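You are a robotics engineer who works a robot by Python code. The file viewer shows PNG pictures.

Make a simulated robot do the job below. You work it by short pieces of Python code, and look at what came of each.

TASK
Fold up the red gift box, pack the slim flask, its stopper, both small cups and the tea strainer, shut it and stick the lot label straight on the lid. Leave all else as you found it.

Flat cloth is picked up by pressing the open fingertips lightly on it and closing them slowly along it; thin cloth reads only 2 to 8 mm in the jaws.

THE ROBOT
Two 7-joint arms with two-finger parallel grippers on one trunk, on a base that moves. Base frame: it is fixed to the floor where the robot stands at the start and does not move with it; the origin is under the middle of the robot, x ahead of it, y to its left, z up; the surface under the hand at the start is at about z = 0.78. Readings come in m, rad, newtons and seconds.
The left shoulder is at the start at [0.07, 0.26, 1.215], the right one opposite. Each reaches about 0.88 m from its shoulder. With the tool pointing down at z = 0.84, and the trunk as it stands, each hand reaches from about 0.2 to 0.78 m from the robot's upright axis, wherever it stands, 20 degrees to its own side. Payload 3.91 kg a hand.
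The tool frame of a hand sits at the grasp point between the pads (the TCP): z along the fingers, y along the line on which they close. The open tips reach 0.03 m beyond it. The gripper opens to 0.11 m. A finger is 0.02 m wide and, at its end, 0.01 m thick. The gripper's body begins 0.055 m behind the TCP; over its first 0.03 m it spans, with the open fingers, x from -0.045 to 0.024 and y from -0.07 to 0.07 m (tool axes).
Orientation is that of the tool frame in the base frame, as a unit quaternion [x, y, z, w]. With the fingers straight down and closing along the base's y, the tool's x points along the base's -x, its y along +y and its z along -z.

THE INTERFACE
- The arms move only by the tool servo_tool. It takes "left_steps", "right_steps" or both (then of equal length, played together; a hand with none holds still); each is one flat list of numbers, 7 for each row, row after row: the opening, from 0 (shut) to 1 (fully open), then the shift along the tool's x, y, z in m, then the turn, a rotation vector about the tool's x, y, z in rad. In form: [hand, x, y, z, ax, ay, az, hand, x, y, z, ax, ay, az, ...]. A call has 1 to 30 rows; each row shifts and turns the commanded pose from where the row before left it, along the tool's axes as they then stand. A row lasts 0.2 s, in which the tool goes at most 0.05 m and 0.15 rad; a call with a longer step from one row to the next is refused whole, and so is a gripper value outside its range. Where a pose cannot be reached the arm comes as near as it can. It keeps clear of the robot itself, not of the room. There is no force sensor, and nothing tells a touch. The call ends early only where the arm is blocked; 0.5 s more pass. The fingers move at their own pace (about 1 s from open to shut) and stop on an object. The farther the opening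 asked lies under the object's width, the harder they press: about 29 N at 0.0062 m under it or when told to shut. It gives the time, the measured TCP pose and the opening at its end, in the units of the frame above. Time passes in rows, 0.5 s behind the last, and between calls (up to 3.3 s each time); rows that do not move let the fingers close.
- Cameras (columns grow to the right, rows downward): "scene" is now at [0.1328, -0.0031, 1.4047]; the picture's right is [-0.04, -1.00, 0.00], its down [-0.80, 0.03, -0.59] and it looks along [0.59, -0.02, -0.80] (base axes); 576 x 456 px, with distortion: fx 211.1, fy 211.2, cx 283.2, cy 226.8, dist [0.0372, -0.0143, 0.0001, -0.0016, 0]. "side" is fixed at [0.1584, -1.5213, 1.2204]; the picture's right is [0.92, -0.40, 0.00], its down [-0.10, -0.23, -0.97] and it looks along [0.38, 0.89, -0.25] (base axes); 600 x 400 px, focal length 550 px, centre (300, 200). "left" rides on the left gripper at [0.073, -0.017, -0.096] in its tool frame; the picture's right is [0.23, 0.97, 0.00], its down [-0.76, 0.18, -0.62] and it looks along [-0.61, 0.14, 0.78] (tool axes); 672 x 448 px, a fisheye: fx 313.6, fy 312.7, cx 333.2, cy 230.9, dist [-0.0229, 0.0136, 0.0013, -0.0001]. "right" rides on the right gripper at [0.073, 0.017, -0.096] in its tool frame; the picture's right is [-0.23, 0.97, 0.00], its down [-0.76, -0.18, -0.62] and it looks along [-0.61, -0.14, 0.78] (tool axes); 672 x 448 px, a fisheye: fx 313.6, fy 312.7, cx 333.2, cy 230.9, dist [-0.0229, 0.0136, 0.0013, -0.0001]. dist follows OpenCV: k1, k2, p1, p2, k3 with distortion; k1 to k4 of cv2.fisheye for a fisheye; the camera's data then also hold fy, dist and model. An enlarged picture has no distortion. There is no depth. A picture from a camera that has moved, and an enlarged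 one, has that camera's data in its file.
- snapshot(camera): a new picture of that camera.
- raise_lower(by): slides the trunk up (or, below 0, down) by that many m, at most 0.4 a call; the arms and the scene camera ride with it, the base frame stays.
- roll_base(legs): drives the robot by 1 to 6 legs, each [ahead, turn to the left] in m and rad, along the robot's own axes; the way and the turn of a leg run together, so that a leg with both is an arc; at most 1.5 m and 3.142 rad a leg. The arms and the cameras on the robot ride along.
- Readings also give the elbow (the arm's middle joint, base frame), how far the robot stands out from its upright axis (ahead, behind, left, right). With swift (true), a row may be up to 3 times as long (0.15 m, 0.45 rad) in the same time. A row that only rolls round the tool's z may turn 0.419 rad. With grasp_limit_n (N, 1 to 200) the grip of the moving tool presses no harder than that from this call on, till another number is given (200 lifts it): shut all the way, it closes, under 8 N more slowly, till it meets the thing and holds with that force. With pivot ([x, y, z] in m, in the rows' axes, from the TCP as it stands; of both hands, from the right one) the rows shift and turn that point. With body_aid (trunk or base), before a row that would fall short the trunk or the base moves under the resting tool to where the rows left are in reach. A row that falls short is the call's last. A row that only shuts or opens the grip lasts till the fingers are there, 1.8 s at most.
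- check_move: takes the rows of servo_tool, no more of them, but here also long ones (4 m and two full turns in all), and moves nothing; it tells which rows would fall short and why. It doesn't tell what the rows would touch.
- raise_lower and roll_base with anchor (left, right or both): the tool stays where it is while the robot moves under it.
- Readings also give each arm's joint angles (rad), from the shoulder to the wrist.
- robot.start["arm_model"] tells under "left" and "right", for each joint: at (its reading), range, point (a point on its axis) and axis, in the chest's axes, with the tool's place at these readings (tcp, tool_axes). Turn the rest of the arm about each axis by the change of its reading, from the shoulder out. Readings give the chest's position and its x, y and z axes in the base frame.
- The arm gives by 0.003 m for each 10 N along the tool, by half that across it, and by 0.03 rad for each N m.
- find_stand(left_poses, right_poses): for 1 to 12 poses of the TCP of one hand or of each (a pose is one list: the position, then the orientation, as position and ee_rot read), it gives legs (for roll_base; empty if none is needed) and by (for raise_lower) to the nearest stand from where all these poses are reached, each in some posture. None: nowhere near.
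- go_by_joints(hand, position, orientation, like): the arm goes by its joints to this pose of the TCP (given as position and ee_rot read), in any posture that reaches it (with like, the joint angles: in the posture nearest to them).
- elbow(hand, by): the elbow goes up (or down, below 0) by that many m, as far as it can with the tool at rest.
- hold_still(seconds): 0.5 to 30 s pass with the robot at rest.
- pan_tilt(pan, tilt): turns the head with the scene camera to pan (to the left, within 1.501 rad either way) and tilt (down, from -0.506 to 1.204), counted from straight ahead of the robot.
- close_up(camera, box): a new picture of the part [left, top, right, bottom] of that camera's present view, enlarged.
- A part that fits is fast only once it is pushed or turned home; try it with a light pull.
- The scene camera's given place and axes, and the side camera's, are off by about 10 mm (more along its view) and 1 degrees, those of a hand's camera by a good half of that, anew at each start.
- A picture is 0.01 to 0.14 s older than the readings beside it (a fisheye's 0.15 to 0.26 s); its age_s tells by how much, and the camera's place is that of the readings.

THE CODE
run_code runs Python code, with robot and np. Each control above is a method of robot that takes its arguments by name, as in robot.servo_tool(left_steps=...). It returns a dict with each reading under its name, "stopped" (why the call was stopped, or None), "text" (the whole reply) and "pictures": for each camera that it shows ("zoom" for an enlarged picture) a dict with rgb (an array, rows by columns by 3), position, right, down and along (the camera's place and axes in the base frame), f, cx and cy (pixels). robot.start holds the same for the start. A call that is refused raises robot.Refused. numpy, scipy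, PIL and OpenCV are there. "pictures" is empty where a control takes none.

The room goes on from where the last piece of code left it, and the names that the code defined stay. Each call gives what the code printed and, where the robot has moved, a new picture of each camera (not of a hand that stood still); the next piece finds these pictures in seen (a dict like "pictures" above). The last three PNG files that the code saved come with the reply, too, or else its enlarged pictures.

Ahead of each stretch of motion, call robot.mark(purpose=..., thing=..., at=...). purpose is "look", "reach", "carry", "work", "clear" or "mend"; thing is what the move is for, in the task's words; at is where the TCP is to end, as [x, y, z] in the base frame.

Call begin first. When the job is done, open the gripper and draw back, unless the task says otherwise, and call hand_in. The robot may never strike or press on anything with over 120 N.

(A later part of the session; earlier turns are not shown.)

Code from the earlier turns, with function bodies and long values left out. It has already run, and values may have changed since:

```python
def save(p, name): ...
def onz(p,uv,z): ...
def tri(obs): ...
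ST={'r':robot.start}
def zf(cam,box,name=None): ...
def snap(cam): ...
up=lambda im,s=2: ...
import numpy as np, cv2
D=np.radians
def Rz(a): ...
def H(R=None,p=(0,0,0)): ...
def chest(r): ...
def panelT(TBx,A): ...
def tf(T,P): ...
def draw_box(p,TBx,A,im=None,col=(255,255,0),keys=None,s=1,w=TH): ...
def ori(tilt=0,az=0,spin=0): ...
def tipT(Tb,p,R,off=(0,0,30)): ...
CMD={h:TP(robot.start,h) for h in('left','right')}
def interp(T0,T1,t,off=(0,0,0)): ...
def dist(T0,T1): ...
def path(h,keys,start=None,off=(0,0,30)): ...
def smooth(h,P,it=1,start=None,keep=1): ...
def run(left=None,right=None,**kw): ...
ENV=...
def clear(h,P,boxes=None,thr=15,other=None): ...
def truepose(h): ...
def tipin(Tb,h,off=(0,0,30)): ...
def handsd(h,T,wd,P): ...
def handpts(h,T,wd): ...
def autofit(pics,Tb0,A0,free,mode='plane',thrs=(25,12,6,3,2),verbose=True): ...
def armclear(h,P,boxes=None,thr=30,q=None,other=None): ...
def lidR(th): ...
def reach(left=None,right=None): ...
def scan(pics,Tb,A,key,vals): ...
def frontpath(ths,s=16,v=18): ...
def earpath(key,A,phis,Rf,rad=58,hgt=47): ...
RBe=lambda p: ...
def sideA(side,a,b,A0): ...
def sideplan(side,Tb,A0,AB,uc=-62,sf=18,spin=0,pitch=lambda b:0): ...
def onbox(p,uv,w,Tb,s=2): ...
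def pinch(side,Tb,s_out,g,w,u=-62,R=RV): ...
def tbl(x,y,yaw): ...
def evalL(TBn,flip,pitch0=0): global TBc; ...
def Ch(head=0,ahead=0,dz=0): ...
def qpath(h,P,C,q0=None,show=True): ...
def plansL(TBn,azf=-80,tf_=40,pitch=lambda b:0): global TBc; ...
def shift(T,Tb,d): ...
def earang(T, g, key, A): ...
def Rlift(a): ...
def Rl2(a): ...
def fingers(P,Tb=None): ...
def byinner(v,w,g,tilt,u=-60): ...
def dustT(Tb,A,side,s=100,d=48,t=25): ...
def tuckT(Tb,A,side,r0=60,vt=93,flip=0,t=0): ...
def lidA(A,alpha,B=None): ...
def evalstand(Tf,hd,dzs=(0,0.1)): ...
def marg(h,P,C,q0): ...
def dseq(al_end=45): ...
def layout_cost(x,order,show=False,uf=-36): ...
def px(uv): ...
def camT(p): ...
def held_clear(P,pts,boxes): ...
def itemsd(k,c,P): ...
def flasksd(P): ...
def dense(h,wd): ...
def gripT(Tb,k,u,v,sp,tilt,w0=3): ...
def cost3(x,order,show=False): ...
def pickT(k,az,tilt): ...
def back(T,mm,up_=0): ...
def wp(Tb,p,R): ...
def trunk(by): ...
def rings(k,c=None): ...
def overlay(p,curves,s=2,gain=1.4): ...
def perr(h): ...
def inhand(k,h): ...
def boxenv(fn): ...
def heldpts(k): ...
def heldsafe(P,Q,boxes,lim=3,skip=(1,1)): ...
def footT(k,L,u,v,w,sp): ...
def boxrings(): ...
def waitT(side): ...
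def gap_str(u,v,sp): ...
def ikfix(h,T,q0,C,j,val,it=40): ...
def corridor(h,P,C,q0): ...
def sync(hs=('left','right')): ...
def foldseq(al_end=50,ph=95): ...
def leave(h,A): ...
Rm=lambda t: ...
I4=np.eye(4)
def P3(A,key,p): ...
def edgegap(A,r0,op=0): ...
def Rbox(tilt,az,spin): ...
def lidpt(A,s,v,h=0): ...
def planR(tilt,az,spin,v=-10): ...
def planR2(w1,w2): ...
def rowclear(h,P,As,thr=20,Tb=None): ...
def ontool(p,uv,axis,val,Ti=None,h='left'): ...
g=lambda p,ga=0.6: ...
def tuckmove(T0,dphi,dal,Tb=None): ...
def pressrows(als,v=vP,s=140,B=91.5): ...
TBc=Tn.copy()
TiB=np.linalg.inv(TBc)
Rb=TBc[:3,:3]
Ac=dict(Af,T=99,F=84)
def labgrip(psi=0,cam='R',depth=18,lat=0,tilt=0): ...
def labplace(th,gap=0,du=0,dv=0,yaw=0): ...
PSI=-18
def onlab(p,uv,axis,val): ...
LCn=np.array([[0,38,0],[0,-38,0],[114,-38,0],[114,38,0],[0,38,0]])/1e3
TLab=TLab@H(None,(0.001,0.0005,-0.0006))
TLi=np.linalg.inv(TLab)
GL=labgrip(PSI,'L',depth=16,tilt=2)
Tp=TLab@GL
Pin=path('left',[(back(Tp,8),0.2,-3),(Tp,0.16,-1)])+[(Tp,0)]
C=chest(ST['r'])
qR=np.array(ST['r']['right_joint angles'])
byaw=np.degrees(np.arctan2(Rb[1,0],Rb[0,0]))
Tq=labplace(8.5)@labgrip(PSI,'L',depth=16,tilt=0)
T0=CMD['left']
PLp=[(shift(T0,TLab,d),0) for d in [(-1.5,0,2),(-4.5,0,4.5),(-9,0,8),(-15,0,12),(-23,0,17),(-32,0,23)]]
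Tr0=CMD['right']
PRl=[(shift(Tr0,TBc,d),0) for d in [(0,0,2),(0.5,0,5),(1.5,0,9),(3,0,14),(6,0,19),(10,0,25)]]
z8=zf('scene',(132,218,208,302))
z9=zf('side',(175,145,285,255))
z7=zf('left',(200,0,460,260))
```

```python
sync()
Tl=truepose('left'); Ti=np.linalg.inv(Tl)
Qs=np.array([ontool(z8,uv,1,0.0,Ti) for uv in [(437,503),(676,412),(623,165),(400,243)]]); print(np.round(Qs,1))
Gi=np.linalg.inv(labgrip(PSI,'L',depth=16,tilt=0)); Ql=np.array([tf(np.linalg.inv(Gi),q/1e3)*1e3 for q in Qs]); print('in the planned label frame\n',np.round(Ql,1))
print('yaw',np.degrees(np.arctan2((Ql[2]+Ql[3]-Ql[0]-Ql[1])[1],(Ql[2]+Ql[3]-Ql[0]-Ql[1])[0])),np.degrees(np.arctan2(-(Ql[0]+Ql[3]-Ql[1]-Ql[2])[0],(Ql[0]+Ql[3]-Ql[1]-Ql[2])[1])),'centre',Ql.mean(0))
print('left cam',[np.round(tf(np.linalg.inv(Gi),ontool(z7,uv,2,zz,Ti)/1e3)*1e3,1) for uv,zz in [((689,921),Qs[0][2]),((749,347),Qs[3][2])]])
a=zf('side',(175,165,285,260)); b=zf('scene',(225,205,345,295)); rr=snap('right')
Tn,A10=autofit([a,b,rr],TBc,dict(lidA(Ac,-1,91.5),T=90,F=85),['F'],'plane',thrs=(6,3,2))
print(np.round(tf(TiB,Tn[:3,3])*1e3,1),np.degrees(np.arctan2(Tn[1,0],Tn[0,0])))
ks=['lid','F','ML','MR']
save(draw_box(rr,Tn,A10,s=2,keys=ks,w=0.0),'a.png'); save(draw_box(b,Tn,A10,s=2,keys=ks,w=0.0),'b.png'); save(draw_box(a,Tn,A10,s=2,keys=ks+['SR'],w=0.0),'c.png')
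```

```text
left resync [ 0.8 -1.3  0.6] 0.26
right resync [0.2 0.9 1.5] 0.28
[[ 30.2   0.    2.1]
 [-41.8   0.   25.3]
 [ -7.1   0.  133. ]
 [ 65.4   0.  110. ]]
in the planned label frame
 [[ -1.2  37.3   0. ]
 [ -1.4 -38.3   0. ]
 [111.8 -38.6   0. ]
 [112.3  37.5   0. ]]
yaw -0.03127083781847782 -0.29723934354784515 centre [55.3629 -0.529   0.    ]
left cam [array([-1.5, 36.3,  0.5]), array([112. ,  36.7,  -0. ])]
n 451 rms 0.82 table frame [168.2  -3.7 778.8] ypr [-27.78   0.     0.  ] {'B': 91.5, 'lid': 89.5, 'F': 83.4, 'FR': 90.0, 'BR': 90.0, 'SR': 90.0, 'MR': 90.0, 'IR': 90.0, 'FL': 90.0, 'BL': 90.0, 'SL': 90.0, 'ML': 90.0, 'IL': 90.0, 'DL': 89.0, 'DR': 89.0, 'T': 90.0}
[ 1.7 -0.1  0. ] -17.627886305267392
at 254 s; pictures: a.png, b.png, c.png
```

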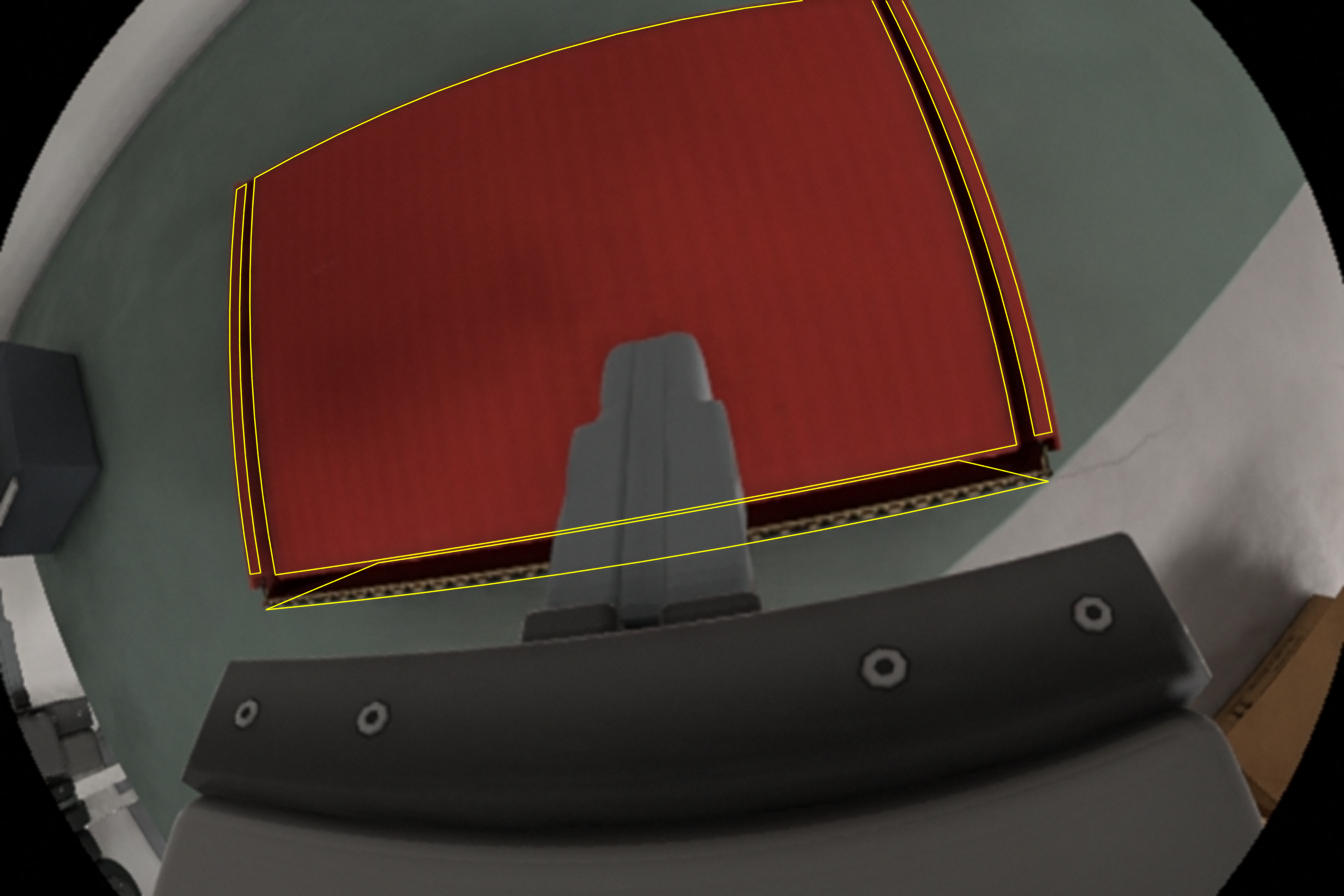

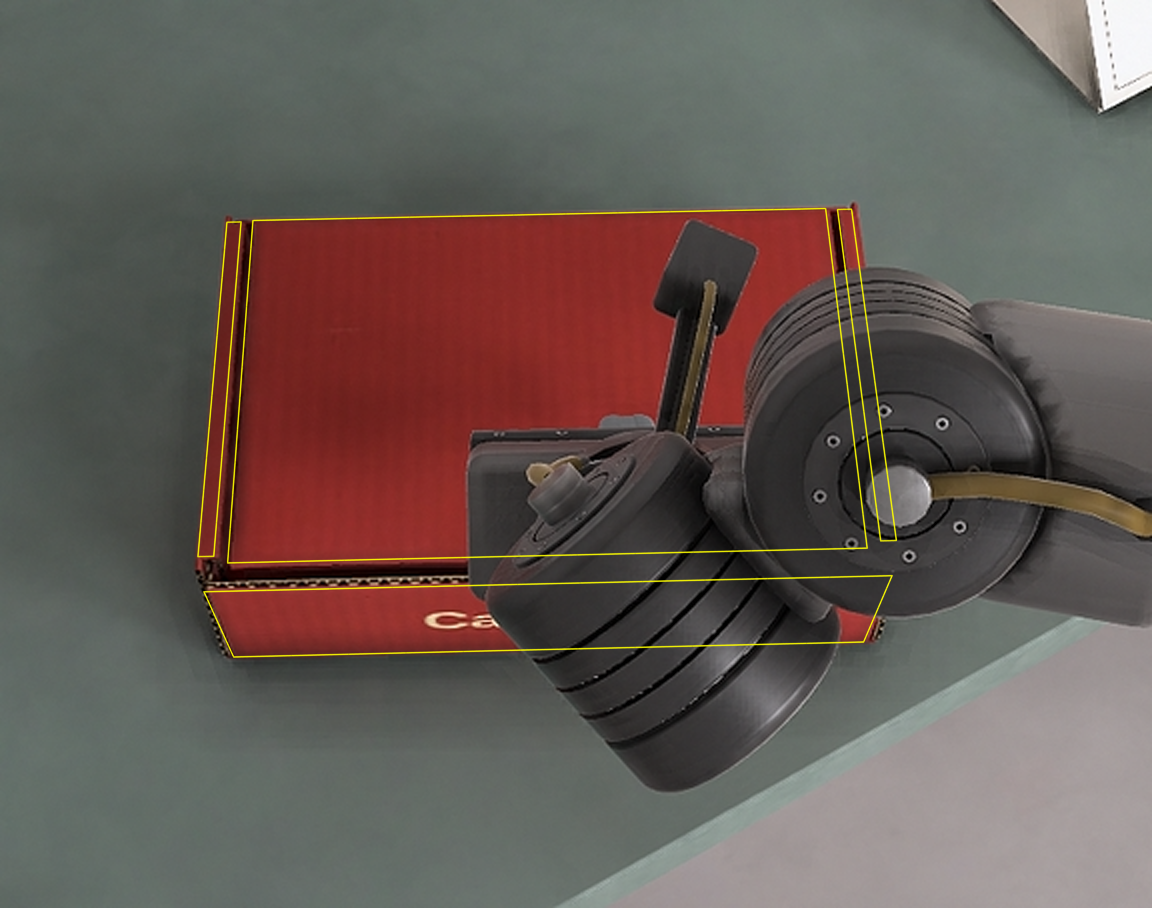

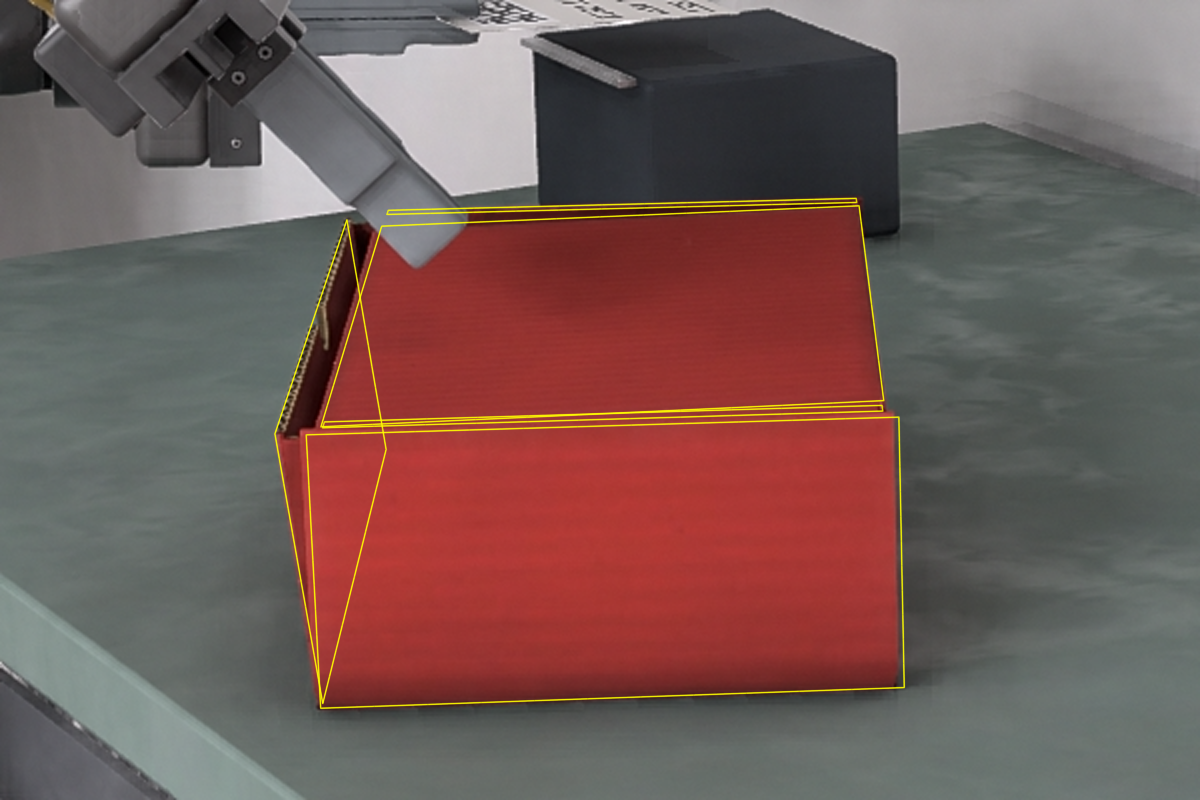

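```python
TBc=Tn.copy(); TBc[:3,3]-=TBc[:3,:3]@np.array([0.0004,0,0]); TiB=np.linalg.inv(TBc); Rb=TBc[:3,:3]; byaw=np.degrees(np.arctan2(Rb[1,0],Rb[0,0])); A10['F']=85
C=chest(ST['r']); qR=np.array(ST['r']['right_joint angles']); qL=np.array(ST['r']['left_joint angles'])
GLt=H(None,(0.0016,0.0006,0))@labgrip(PSI,'L',depth=16,tilt=0); GLi=np.linalg.inv(GLt)
TH=8.5
Thov=labplace(TH,gap=10,du=-0.5)@GLt
T0=CMD['left']; N=22; PL=[]
p0=tf(T0,[0,0,.03]); p1=tf(Thov,[0,0,.03]); c1=p0+np.array([-0.035,-0.07,0.03]); c2=p1+Rb@np.array([-0.004,0.09,0.035])
for i in range(1,N+1):
    t=i/N; t=0.45*t+0.55*(3*t*t-2*t**3)
    p=(1-t)**3*p0+3*t*(1-t)**2*c1+3*t*t*(1-t)*c2+t**3*p1
    PL.append((tipT(I4,p*1e3,interp(T0,Thov,min(1,t/0.9))[:3,:3]),0))
RW=ori(28,byaw,180+byaw); Trh=wp(TBc,(54,0,128),RW)
PR=path('right',[(wp(TBc,(20,-12,142),interp(CMD['right'],Trh,0.7)[:3,:3]),0,-6),(wp(TBc,(52,0,146),RW),0,-5),(Trh,0,-11)])
PR=smooth('right',PR)
print([round(dist(a[0],b[0])[0]*1e3) for a,b in zip([(T0,0)]+PL[:-1],PL)])
LPTS=np.array([[x,y,0] for x in np.linspace(0,114,13) for y in np.linspace(-38,38,9)])/1e3
def allpts(h,T,wd):
    a_=handpts(h,T,wd); return np.vstack(list(a_.values())) if isinstance(a_,dict) else a_
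def mins(sd): return min(float(np.min(v)) for v in sd.values())*1e3
for i,((Ta,_),(Tb_,_)) in enumerate(zip(PL,PR)):
    lp=tf(Ta@GLi,LPTS); lb=tf(TiB,lp)*1e3
    print(i,np.round(tf(TiB,tf(Ta,[0,0,.03]))*1e3),'label low w %.0f'%lb[:,2].min(),'disp %.0f'%(ENV['disp'](lp).min()*1e3),'label-right %.0f'%mins(handsd('right',Tb_,0,lp)),'hands %.0f'%mins(handsd('left',Ta,0,allpts('right',Tb_,0))))
ENV.pop('label',None)
clear('left',PL,(TBc,A10),30); armclear('left',PL,(TBc,A10),50); qpath('left',PL,C,qL); qpath('right',PR,C,qR)
reach(PL,PR)
```

```text
[6, 8, 11, 13, 16, 19, 21, 23, 25, 27, 27, 27, 27, 26, 24, 22, 20, 17, 14, 12, 10, 7]
0 [-62. 403. 101.] label low w 97 disp 20 label-right 338 hands 321
1 [-63. 395. 104.] label low w 100 disp 22 label-right 326 hands 314
2 [-64. 384. 107.] label low w 102 disp 25 label-right 313 hands 305
3 [-64. 371. 110.] label low w 105 disp 28 label-right 298 hands 295
4 [-64. 355. 113.] label low w 108 disp 30 label-right 280 hands 283
5 [-64. 336. 117.] label low w 110 disp 33 label-right 261 hands 270
6 [-63. 315. 120.] label low w 113 disp 36 label-right 240 hands 254
7 [-62. 291. 123.] label low w 115 disp 46 label-right 216 hands 236
8 [-60. 265. 125.] label low w 117 disp 65 label-right 192 hands 216
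9 [-58. 237. 127.] label low w 118 disp 89 label-right 168 hands 190
10 [-56. 209. 128.] label low w 118 disp 115 label-right 144 hands 164
11 [-54. 181. 129.] label low w 118 disp 143 label-right 121 hands 139
12 [-51. 154. 129.] label low w 118 disp 171 label-right 101 hands 117
13 [-49. 127. 128.] label low w 116 disp 198 label-right 87 hands 98
14 [-47. 102. 127.] label low w 114 disp 224 label-right 64 hands 84
15 [-45.  80. 125.] label low w 112 disp 246 label-right 41 hands 77
16 [-43.  60. 122.] label low w 109 disp 267 label-right 25 hands 67
17 [-42.  43. 119.] label low w 106 disp 284 label-right 23 hands 63
18 [-41.  28. 116.] label low w 102 disp 298 label-right 24 hands 63
19 [-40.  16. 113.] label low w 99 disp 310 label-right 25 hands 64
20 [-39.   7. 111.] label low w 96 disp 319 label-right 26 hands 65
21 [-39.   1. 108.] label low w 94 disp 325 label-right 27 hands 66
left gaps: {'f+/disp': (27.3, 0), 'f-/disp': (19.4, 0), 'f-/F': (17.6, 21), 'f-/lid': (15.9, 21), 'f-/T': (18.8, 21), 'body/F': (26.8, 21), 'f+/lid': (25.8, 21)}
left arm gaps {} max ik err 0.0000 q end [ 0.01  0.03 -0.81  1.43  0.48 -0.02 -1.43] q range [-0.23  0.03 -0.81  1.43  0.44 -0.06 -1.43] [ 0.01  0.45 -0.36  1.7   0.53  0.19 -1.05]
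   err 0.0000 margin [0.92 0.43 1.75 0.82 0.94 1.82 1.58] q0 [-0.21  0.44 -0.36  1.49  0.53  0.19 -1.05] q1 [ 0.01  0.03 -0.81  1.43  0.48 -0.02 -1.43]
   err 0.0000 margin [1.88 0.4  1.23 0.85 0.36 0.58 1.74] q0 [ 0.77  0.22 -1.33  1.66 -0.88 -1.42 -0.92] q1 [ 0.83  0.01 -0.96  1.18 -0.98 -1.23 -1.26]
22 rows: every row is in reach
at 254 s; pictures: scene, side
```

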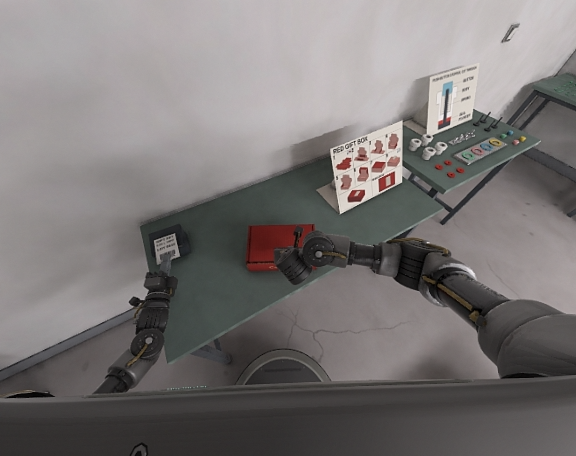

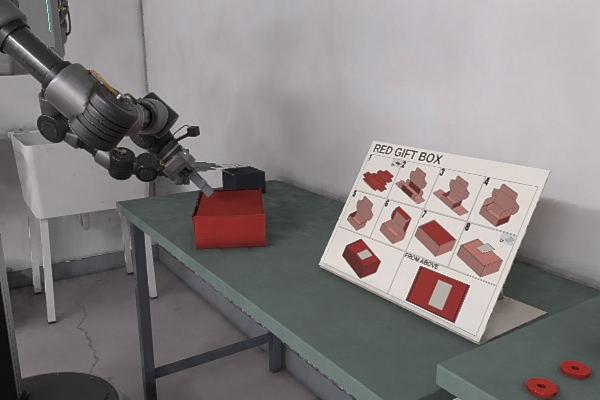

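```python
Trh=wp(TBc,(54,0,131),RW)
PR=path('right',[(wp(TBc,(5,-14,128),interp(CMD['right'],Trh,0.55)[:3,:3]),0,-6),(Trh,0,-7)]); PR=smooth('right',PR); PR+=[PR[-1]]*(len(PL)-len(PR))
print(min(mins(handsd('right',Tb_,0,tf(Ta@GLi,LPTS))) for (Ta,_),(Tb_,_) in zip(PL,PR)))
reach(PL,PR)
robot.mark(purpose='carry',thing='lot label',at=[float(x) for x in Thov[:3,3]])
r=run(PL,PR)
Tlab=truepose('left')@GLi; print('label corners in box',np.round(tf(TiB,tf(Tlab,LCn[:4]))*1e3,1))
lidc=tf(panelT(TBc,A10)['lid'],np.array([[162.3,-122,0],[162.3,122,0],[321.5,122,0],[321.5,-122,0],[162.3,-122,0]])/1e3)
rr=snap('right'); z9=zf('side',(175,160,285,255)); z7=zf('left',(180,0,440,260))
save(overlay(rr,[tf(Tlab,LCn),lidc]),'a.png'); save(overlay(z9,[tf(Tlab,LCn)]),'b.png'); save(up(g(z7,0.7),2),'c.png')
```

```text
18.962176410963938
22 rows: every row is in reach
t=258.6 stopped=None chest z 1.372
 left pos [ 0.4786 -0.1421  0.8915] err(mm) [-2.8  2.1  0.2] rot(deg) [ 0.1 -0.5 -0.2] w 0.0000 q [-0.02  0.02 -0.76  1.44  0.42  0.   -1.47] elbow [0.15 0.21 0.99]
 right pos [ 0.5798 -0.1875  0.9368] err(mm) [-0.5 -1.5  0.5] rot(deg) [-0.1 -0.1  0.1] w 0.0000 q [ 0.89  0.02 -1.05  1.17 -1.06 -1.16 -1.1 ] elbow [ 0.29 -0.34  1.14]
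label corners in box [[-59.9  38.9 110.8]
 [-60.1 -37.1 110.4]
 [ 52.7 -37.4  94.1]
 [ 52.9  38.6  94.5]]
at 259 s; pictures: scene, right, left, side, a.png, b.png, c.png
```

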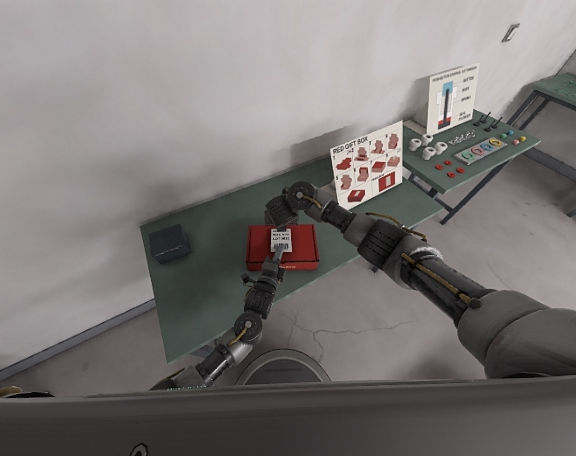

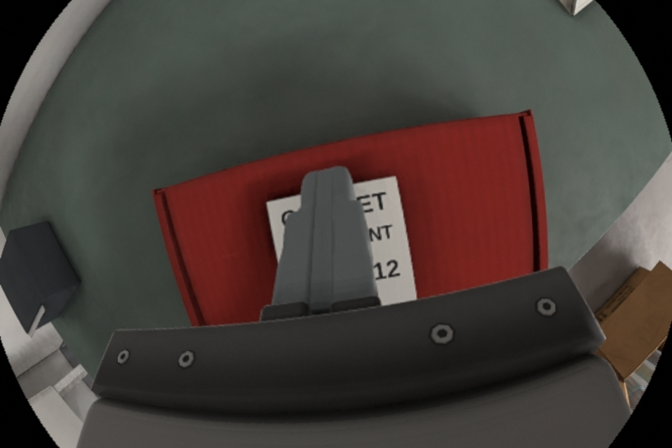

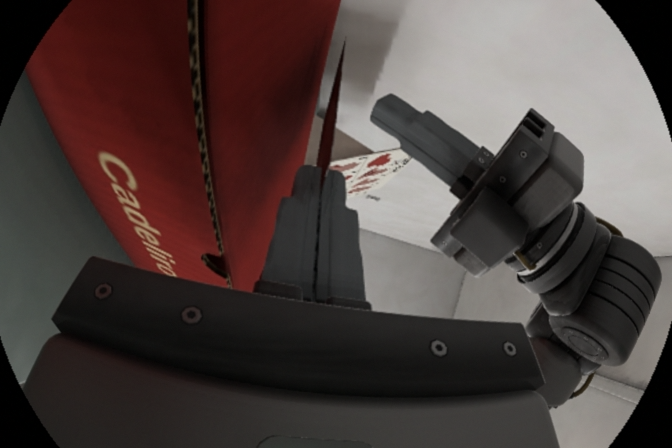

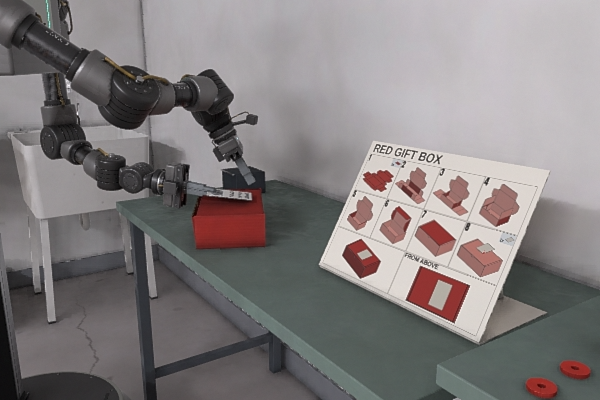

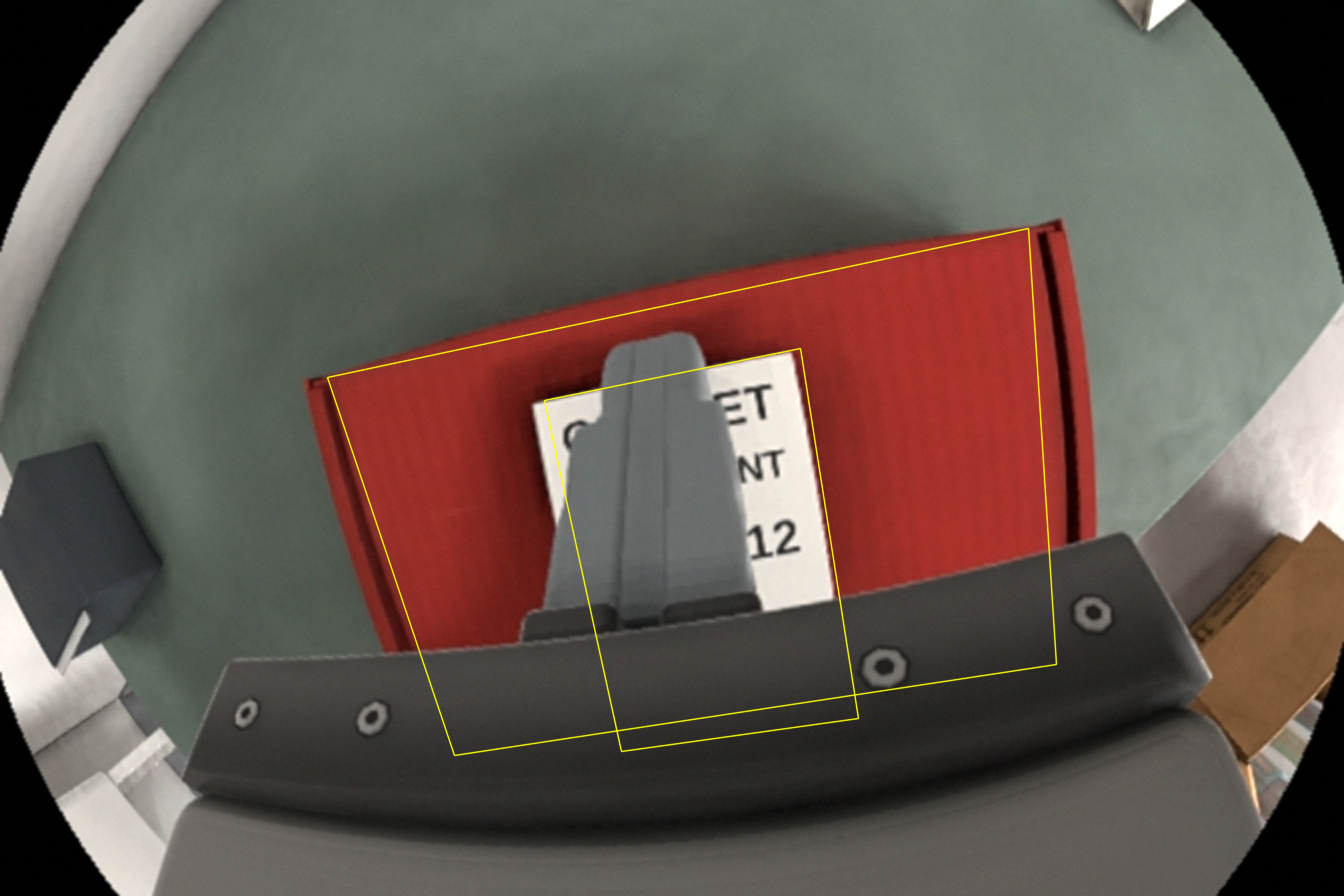

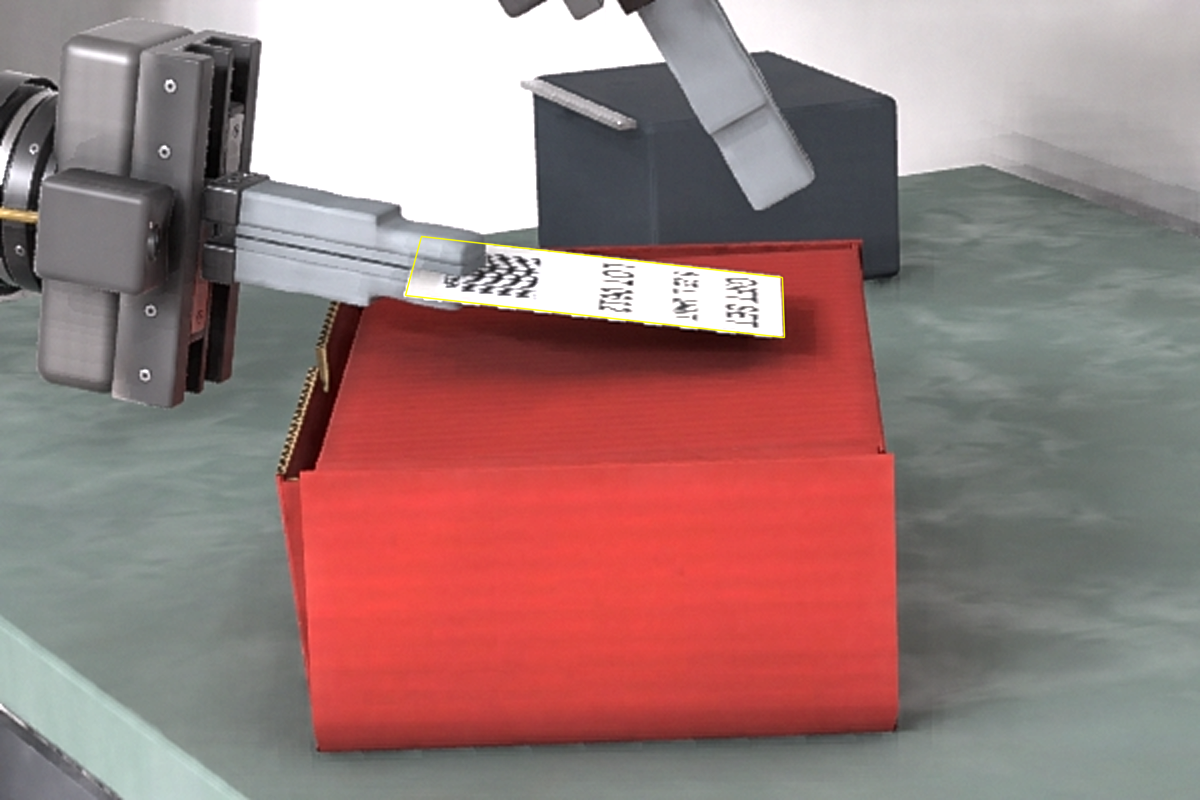

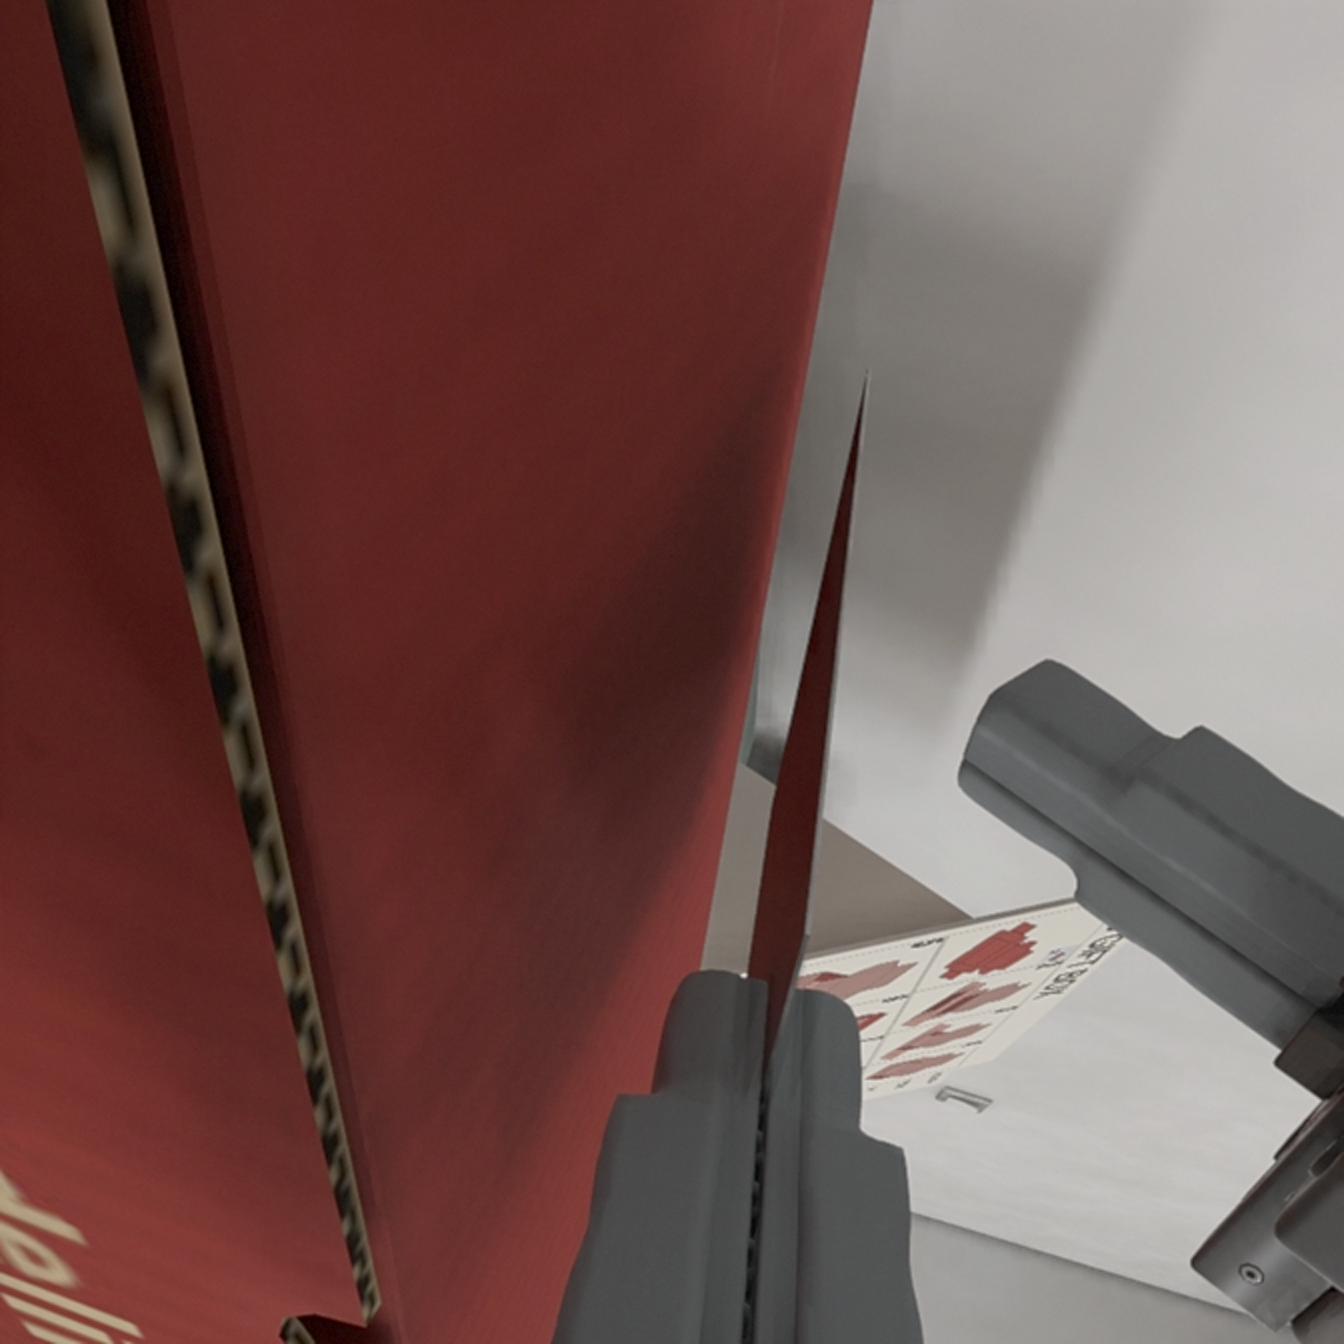

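```python
zs=zf('scene',(240,215,326,279)); zr=zf('right',(140,90,560,330))
save(up(g(zs,0.7),2),'a.png'); save(up(g(zr,0.7),2),'b.png'); save(overlay(zs,[tf(Tlab,LCn),lidc]),'c.png')
```

```text
at 259 s; pictures: a.png, b.png, c.png
```

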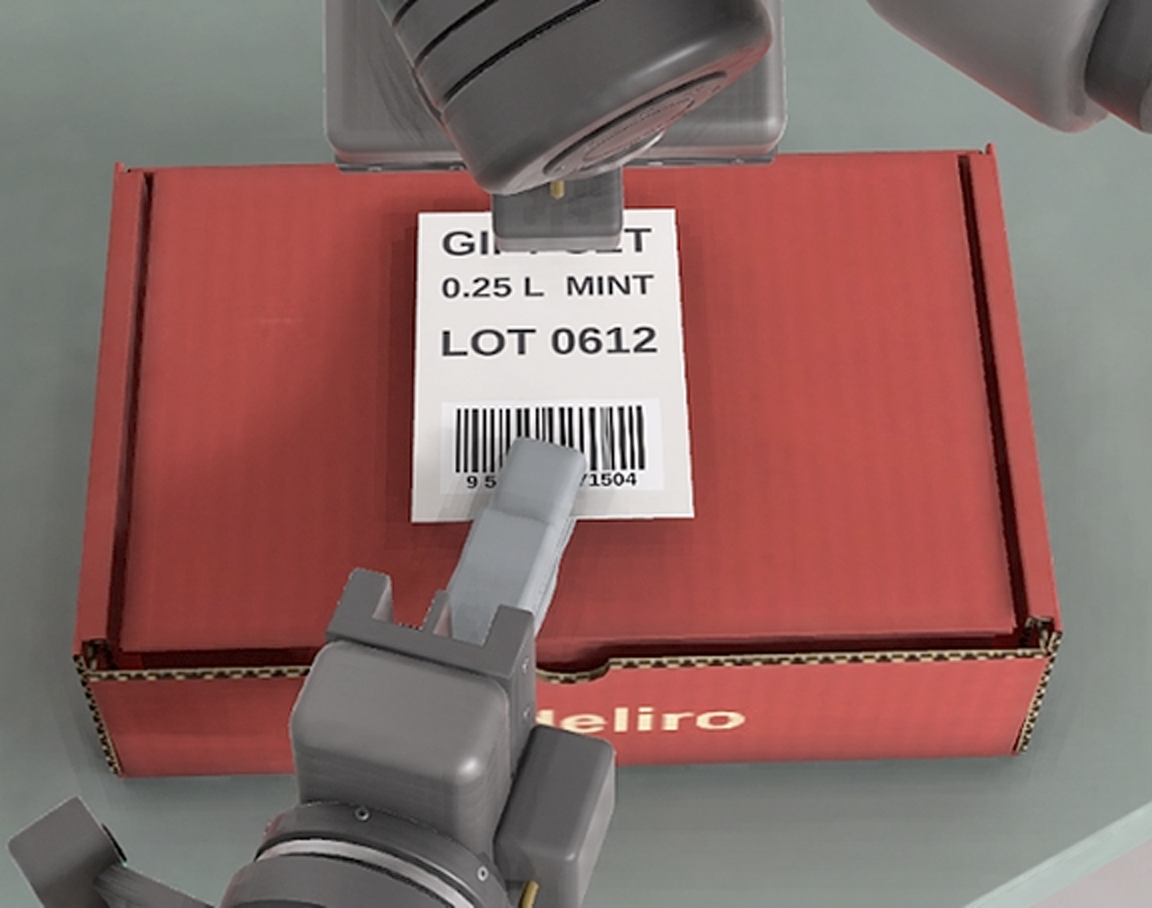

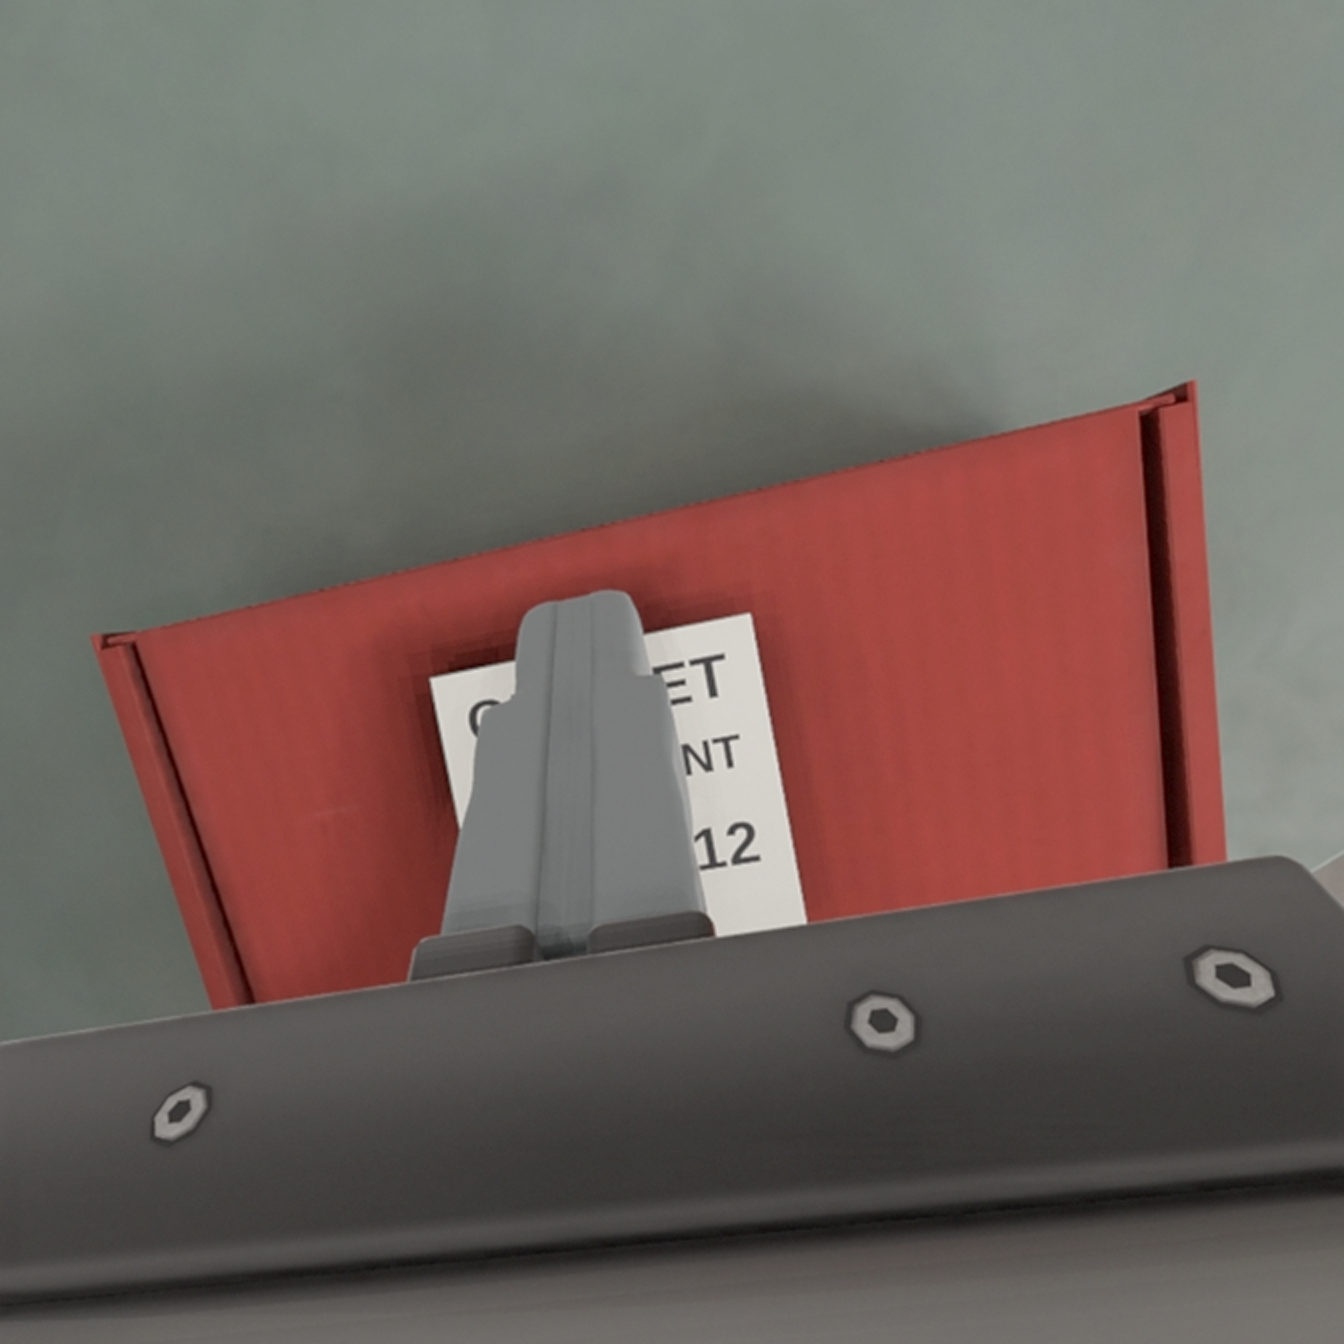

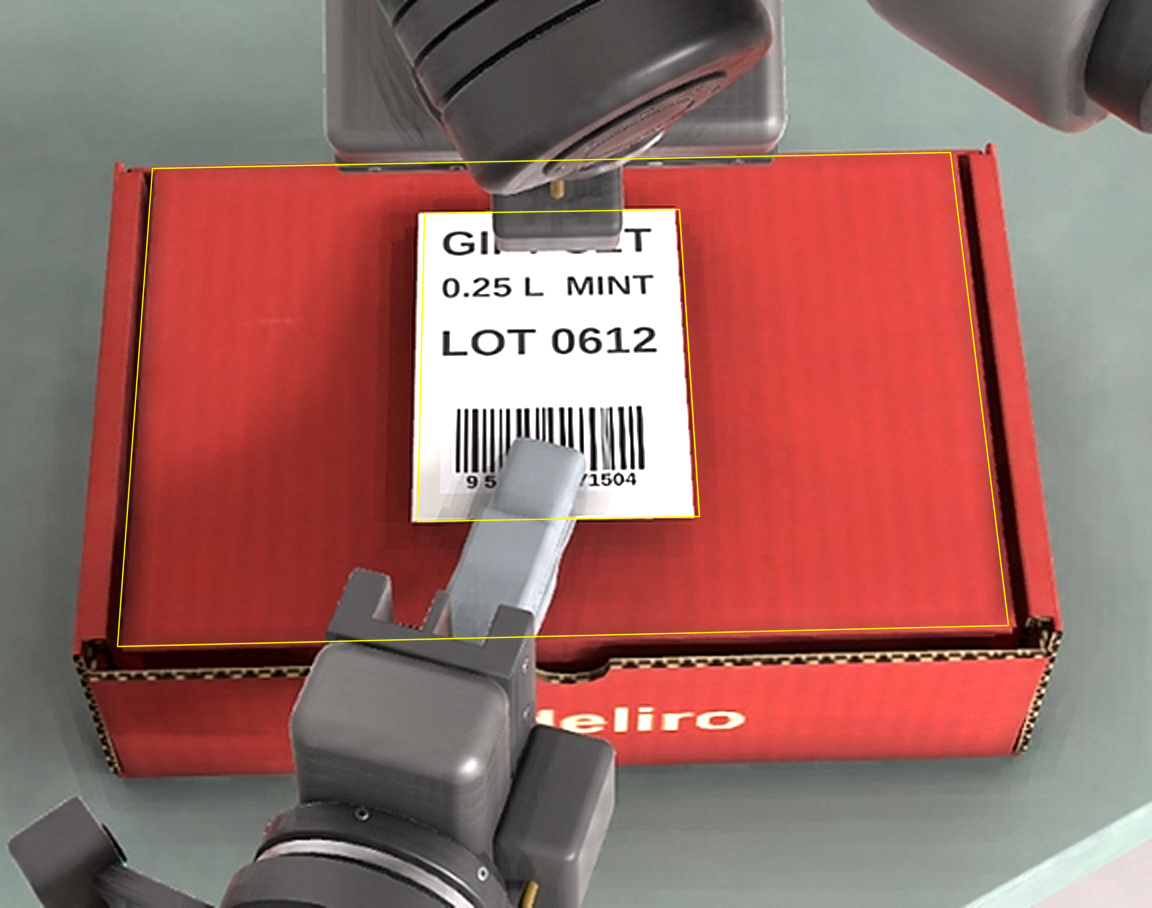

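```python
def onw(p,uv,w): return tf(TiB,onz(p,px(uv),TBc[2,3]+w/1e3)[0])*1e3
lidS=np.array([onw(zs,uv,w) for uv,w in [((153,168),83.5),((958,152),83.5),((1015,633),80),((120,651),80)]])
labS=np.array([onw(zs,uv,w) for uv,w in [((419,213),94.3),((675,209),94.3),((694,517),110.6),((411,521),110.6)]])
def cy(Q):
    f=(Q[0]+Q[1]-Q[2]-Q[3]); l=(Q[0]+Q[3]-Q[1]-Q[2]); return np.round(Q.mean(0),1),round(np.degrees(np.arctan2(f[1],f[0])),2),round(np.degrees(np.arctan2(-l[0],l[1])),2)
print(np.round(lidS,1),cy(lidS)); print(np.round(labS,1),cy(labS))
print('right cam lid',np.round(onw(zr,(135,632),83.5),1),np.round(onw(zr,(1140,405),83.5),1),'label',np.round(onw(zr,(430,677),94.3),1),np.round(onw(zr,(750,613),94.3),1))
for nm,o in dict(BL=[(zs,(119,162)),(zr,(92,636)),(z9,(862,241))],BR=[(zs,(991,144)),(zr,(1195,380)),(z9,(893,454))],LFL=[(zs,(419,213)),(zr,(430,677)),(z9,(782,277))],LFR=[(zs,(675,209)),(zr,(750,613)),(z9,(785,337))]).items():
    p,res=tri([(p,px(uv)) for p,uv in o]); print(nm,np.round(tf(TiB,p)*1e3,1),np.round(res,1).tolist())
z10=zf('side',(235,180,275,225)); save(up(g(z10,0.55),2),'a.png')
```

```text
[[  79.7  121.9   83.5]
 [  79.3 -124.4   83.5]
 [ -81.9 -123.8   80. ]
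 [ -81.   121.3   80. ]] (array([-1. , -1.2, 81.7]), np.float64(-0.0), np.float64(-0.14))
[[ 53.2  40.   94.3]
 [ 52.6 -36.1  94.3]
 [-60.4 -35.7 110.6]
 [-59.7  40.5 110.6]] (array([ -3.6,   2.2, 102.4]), np.float64(-0.23), np.float64(-0.47))
right cam lid [ 79.2 120.9  83.5] [  78.4 -125.5   83.5] label [52.5 42.2 94.3] [ 51.9 -34.7  94.3]
BL [ 81.  132.3  84.2] [[-0.1, 0.9], [0.2, -0.9], [0.0, -0.6]]
BR [  81.4 -135.4   84.4] [[1.2, 0.0], [-2.2, -0.8], [-0.9, -0.5]]
LFL [52.9 41.  94.4] [[-1.6, 0.3], [2.2, -1.2], [-0.3, -0.7]]
LFR [ 52.5 -35.4  93.9] [[-1.1, 0.6], [1.4, -1.8], [-0.7, -0.3]]
at 259 s; pictures: a.png
```

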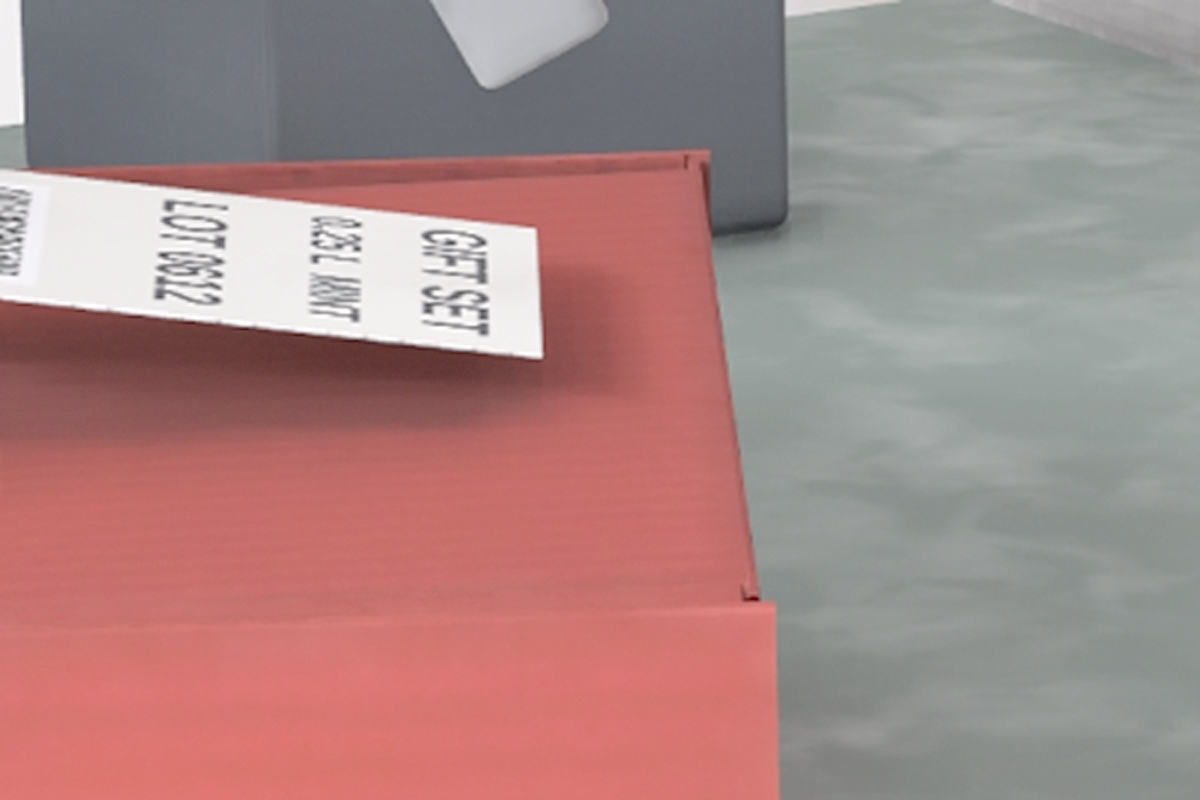

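```python
sync(('right',))
T0=CMD['left']; cen=tf(Tlab,[0.057,0,0])
M=H(None,cen)@H(Rz(0.3))@H(None,-cen)
PLd=[(shift(M@T0,TBc,d),0) for d in [(2.2,-2.8,-3),(3.2,-4,-7),(3.2,-4,-10.3),(3.2,-4,-11.8)]]; PLd+=[PLd[-1]]*2
PRd=[(wp(TBc,(u,-1.4,w),RW),0) for u,w in [(54.5,124),(55,114),(55.5,104),(55.8,97),(55.8,92.5),(55.8,90)]]
robot.mark(purpose='carry',thing='lot label',at=[float(x) for x in PLd[-1][0][:3,3]])
r=run(PLd,PRd)
Tlab=truepose('left')@GLi; print('label corners in box',np.round(tf(TiB,tf(Tlab,LCn[:4]))*1e3,1)); print(np.round(tipin(TBc,'right'),1),np.round(perr('right')*1e3,1))
zs=zf('scene',(240,215,326,279)); z9=zf('side',(190,170,275,225)); z7=zf('left',(220,0,440,240))
save(overlay(zs,[tf(Tlab,LCn)],gain=1),'a.png'); save(up(g(z9,0.7),2),'b.png'); save(up(g(z7,0.6),2),'c.png')
```

```text
right resync [-0.5 -1.1  2.2] 0.26
t=260.1 stopped=None chest z 1.373
 left pos [ 0.481  -0.1477  0.8799] err(mm) [-2.1  1.6  0.4] rot(deg) [-0.2 -0.6 -0.6] w 0.0000 q [-0.   -0.   -0.75  1.38  0.42  0.05 -1.45] elbow [0.16 0.2  1.  ]
 right pos [ 0.5816 -0.1898  0.8964] err(mm) [-0.  -1.9  1.1] rot(deg) [-0.1 -0.3  0.4] w 0.0000 q [ 0.89  0.04 -1.2   1.09 -0.85 -1.05 -1.2 ] elbow [ 0.28 -0.34  1.14]
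label corners in box [[-57.3  34.6 100.4]
 [-57.7 -41.4 100.2]
 [ 55.2 -41.9  84.4]
 [ 55.6  34.1  84.6]]
[55.8 -0.3 91. ] [0.2 1.1 0.9]
at 260 s; pictures: scene, right, left, side, a.png, b.png, c.png
```

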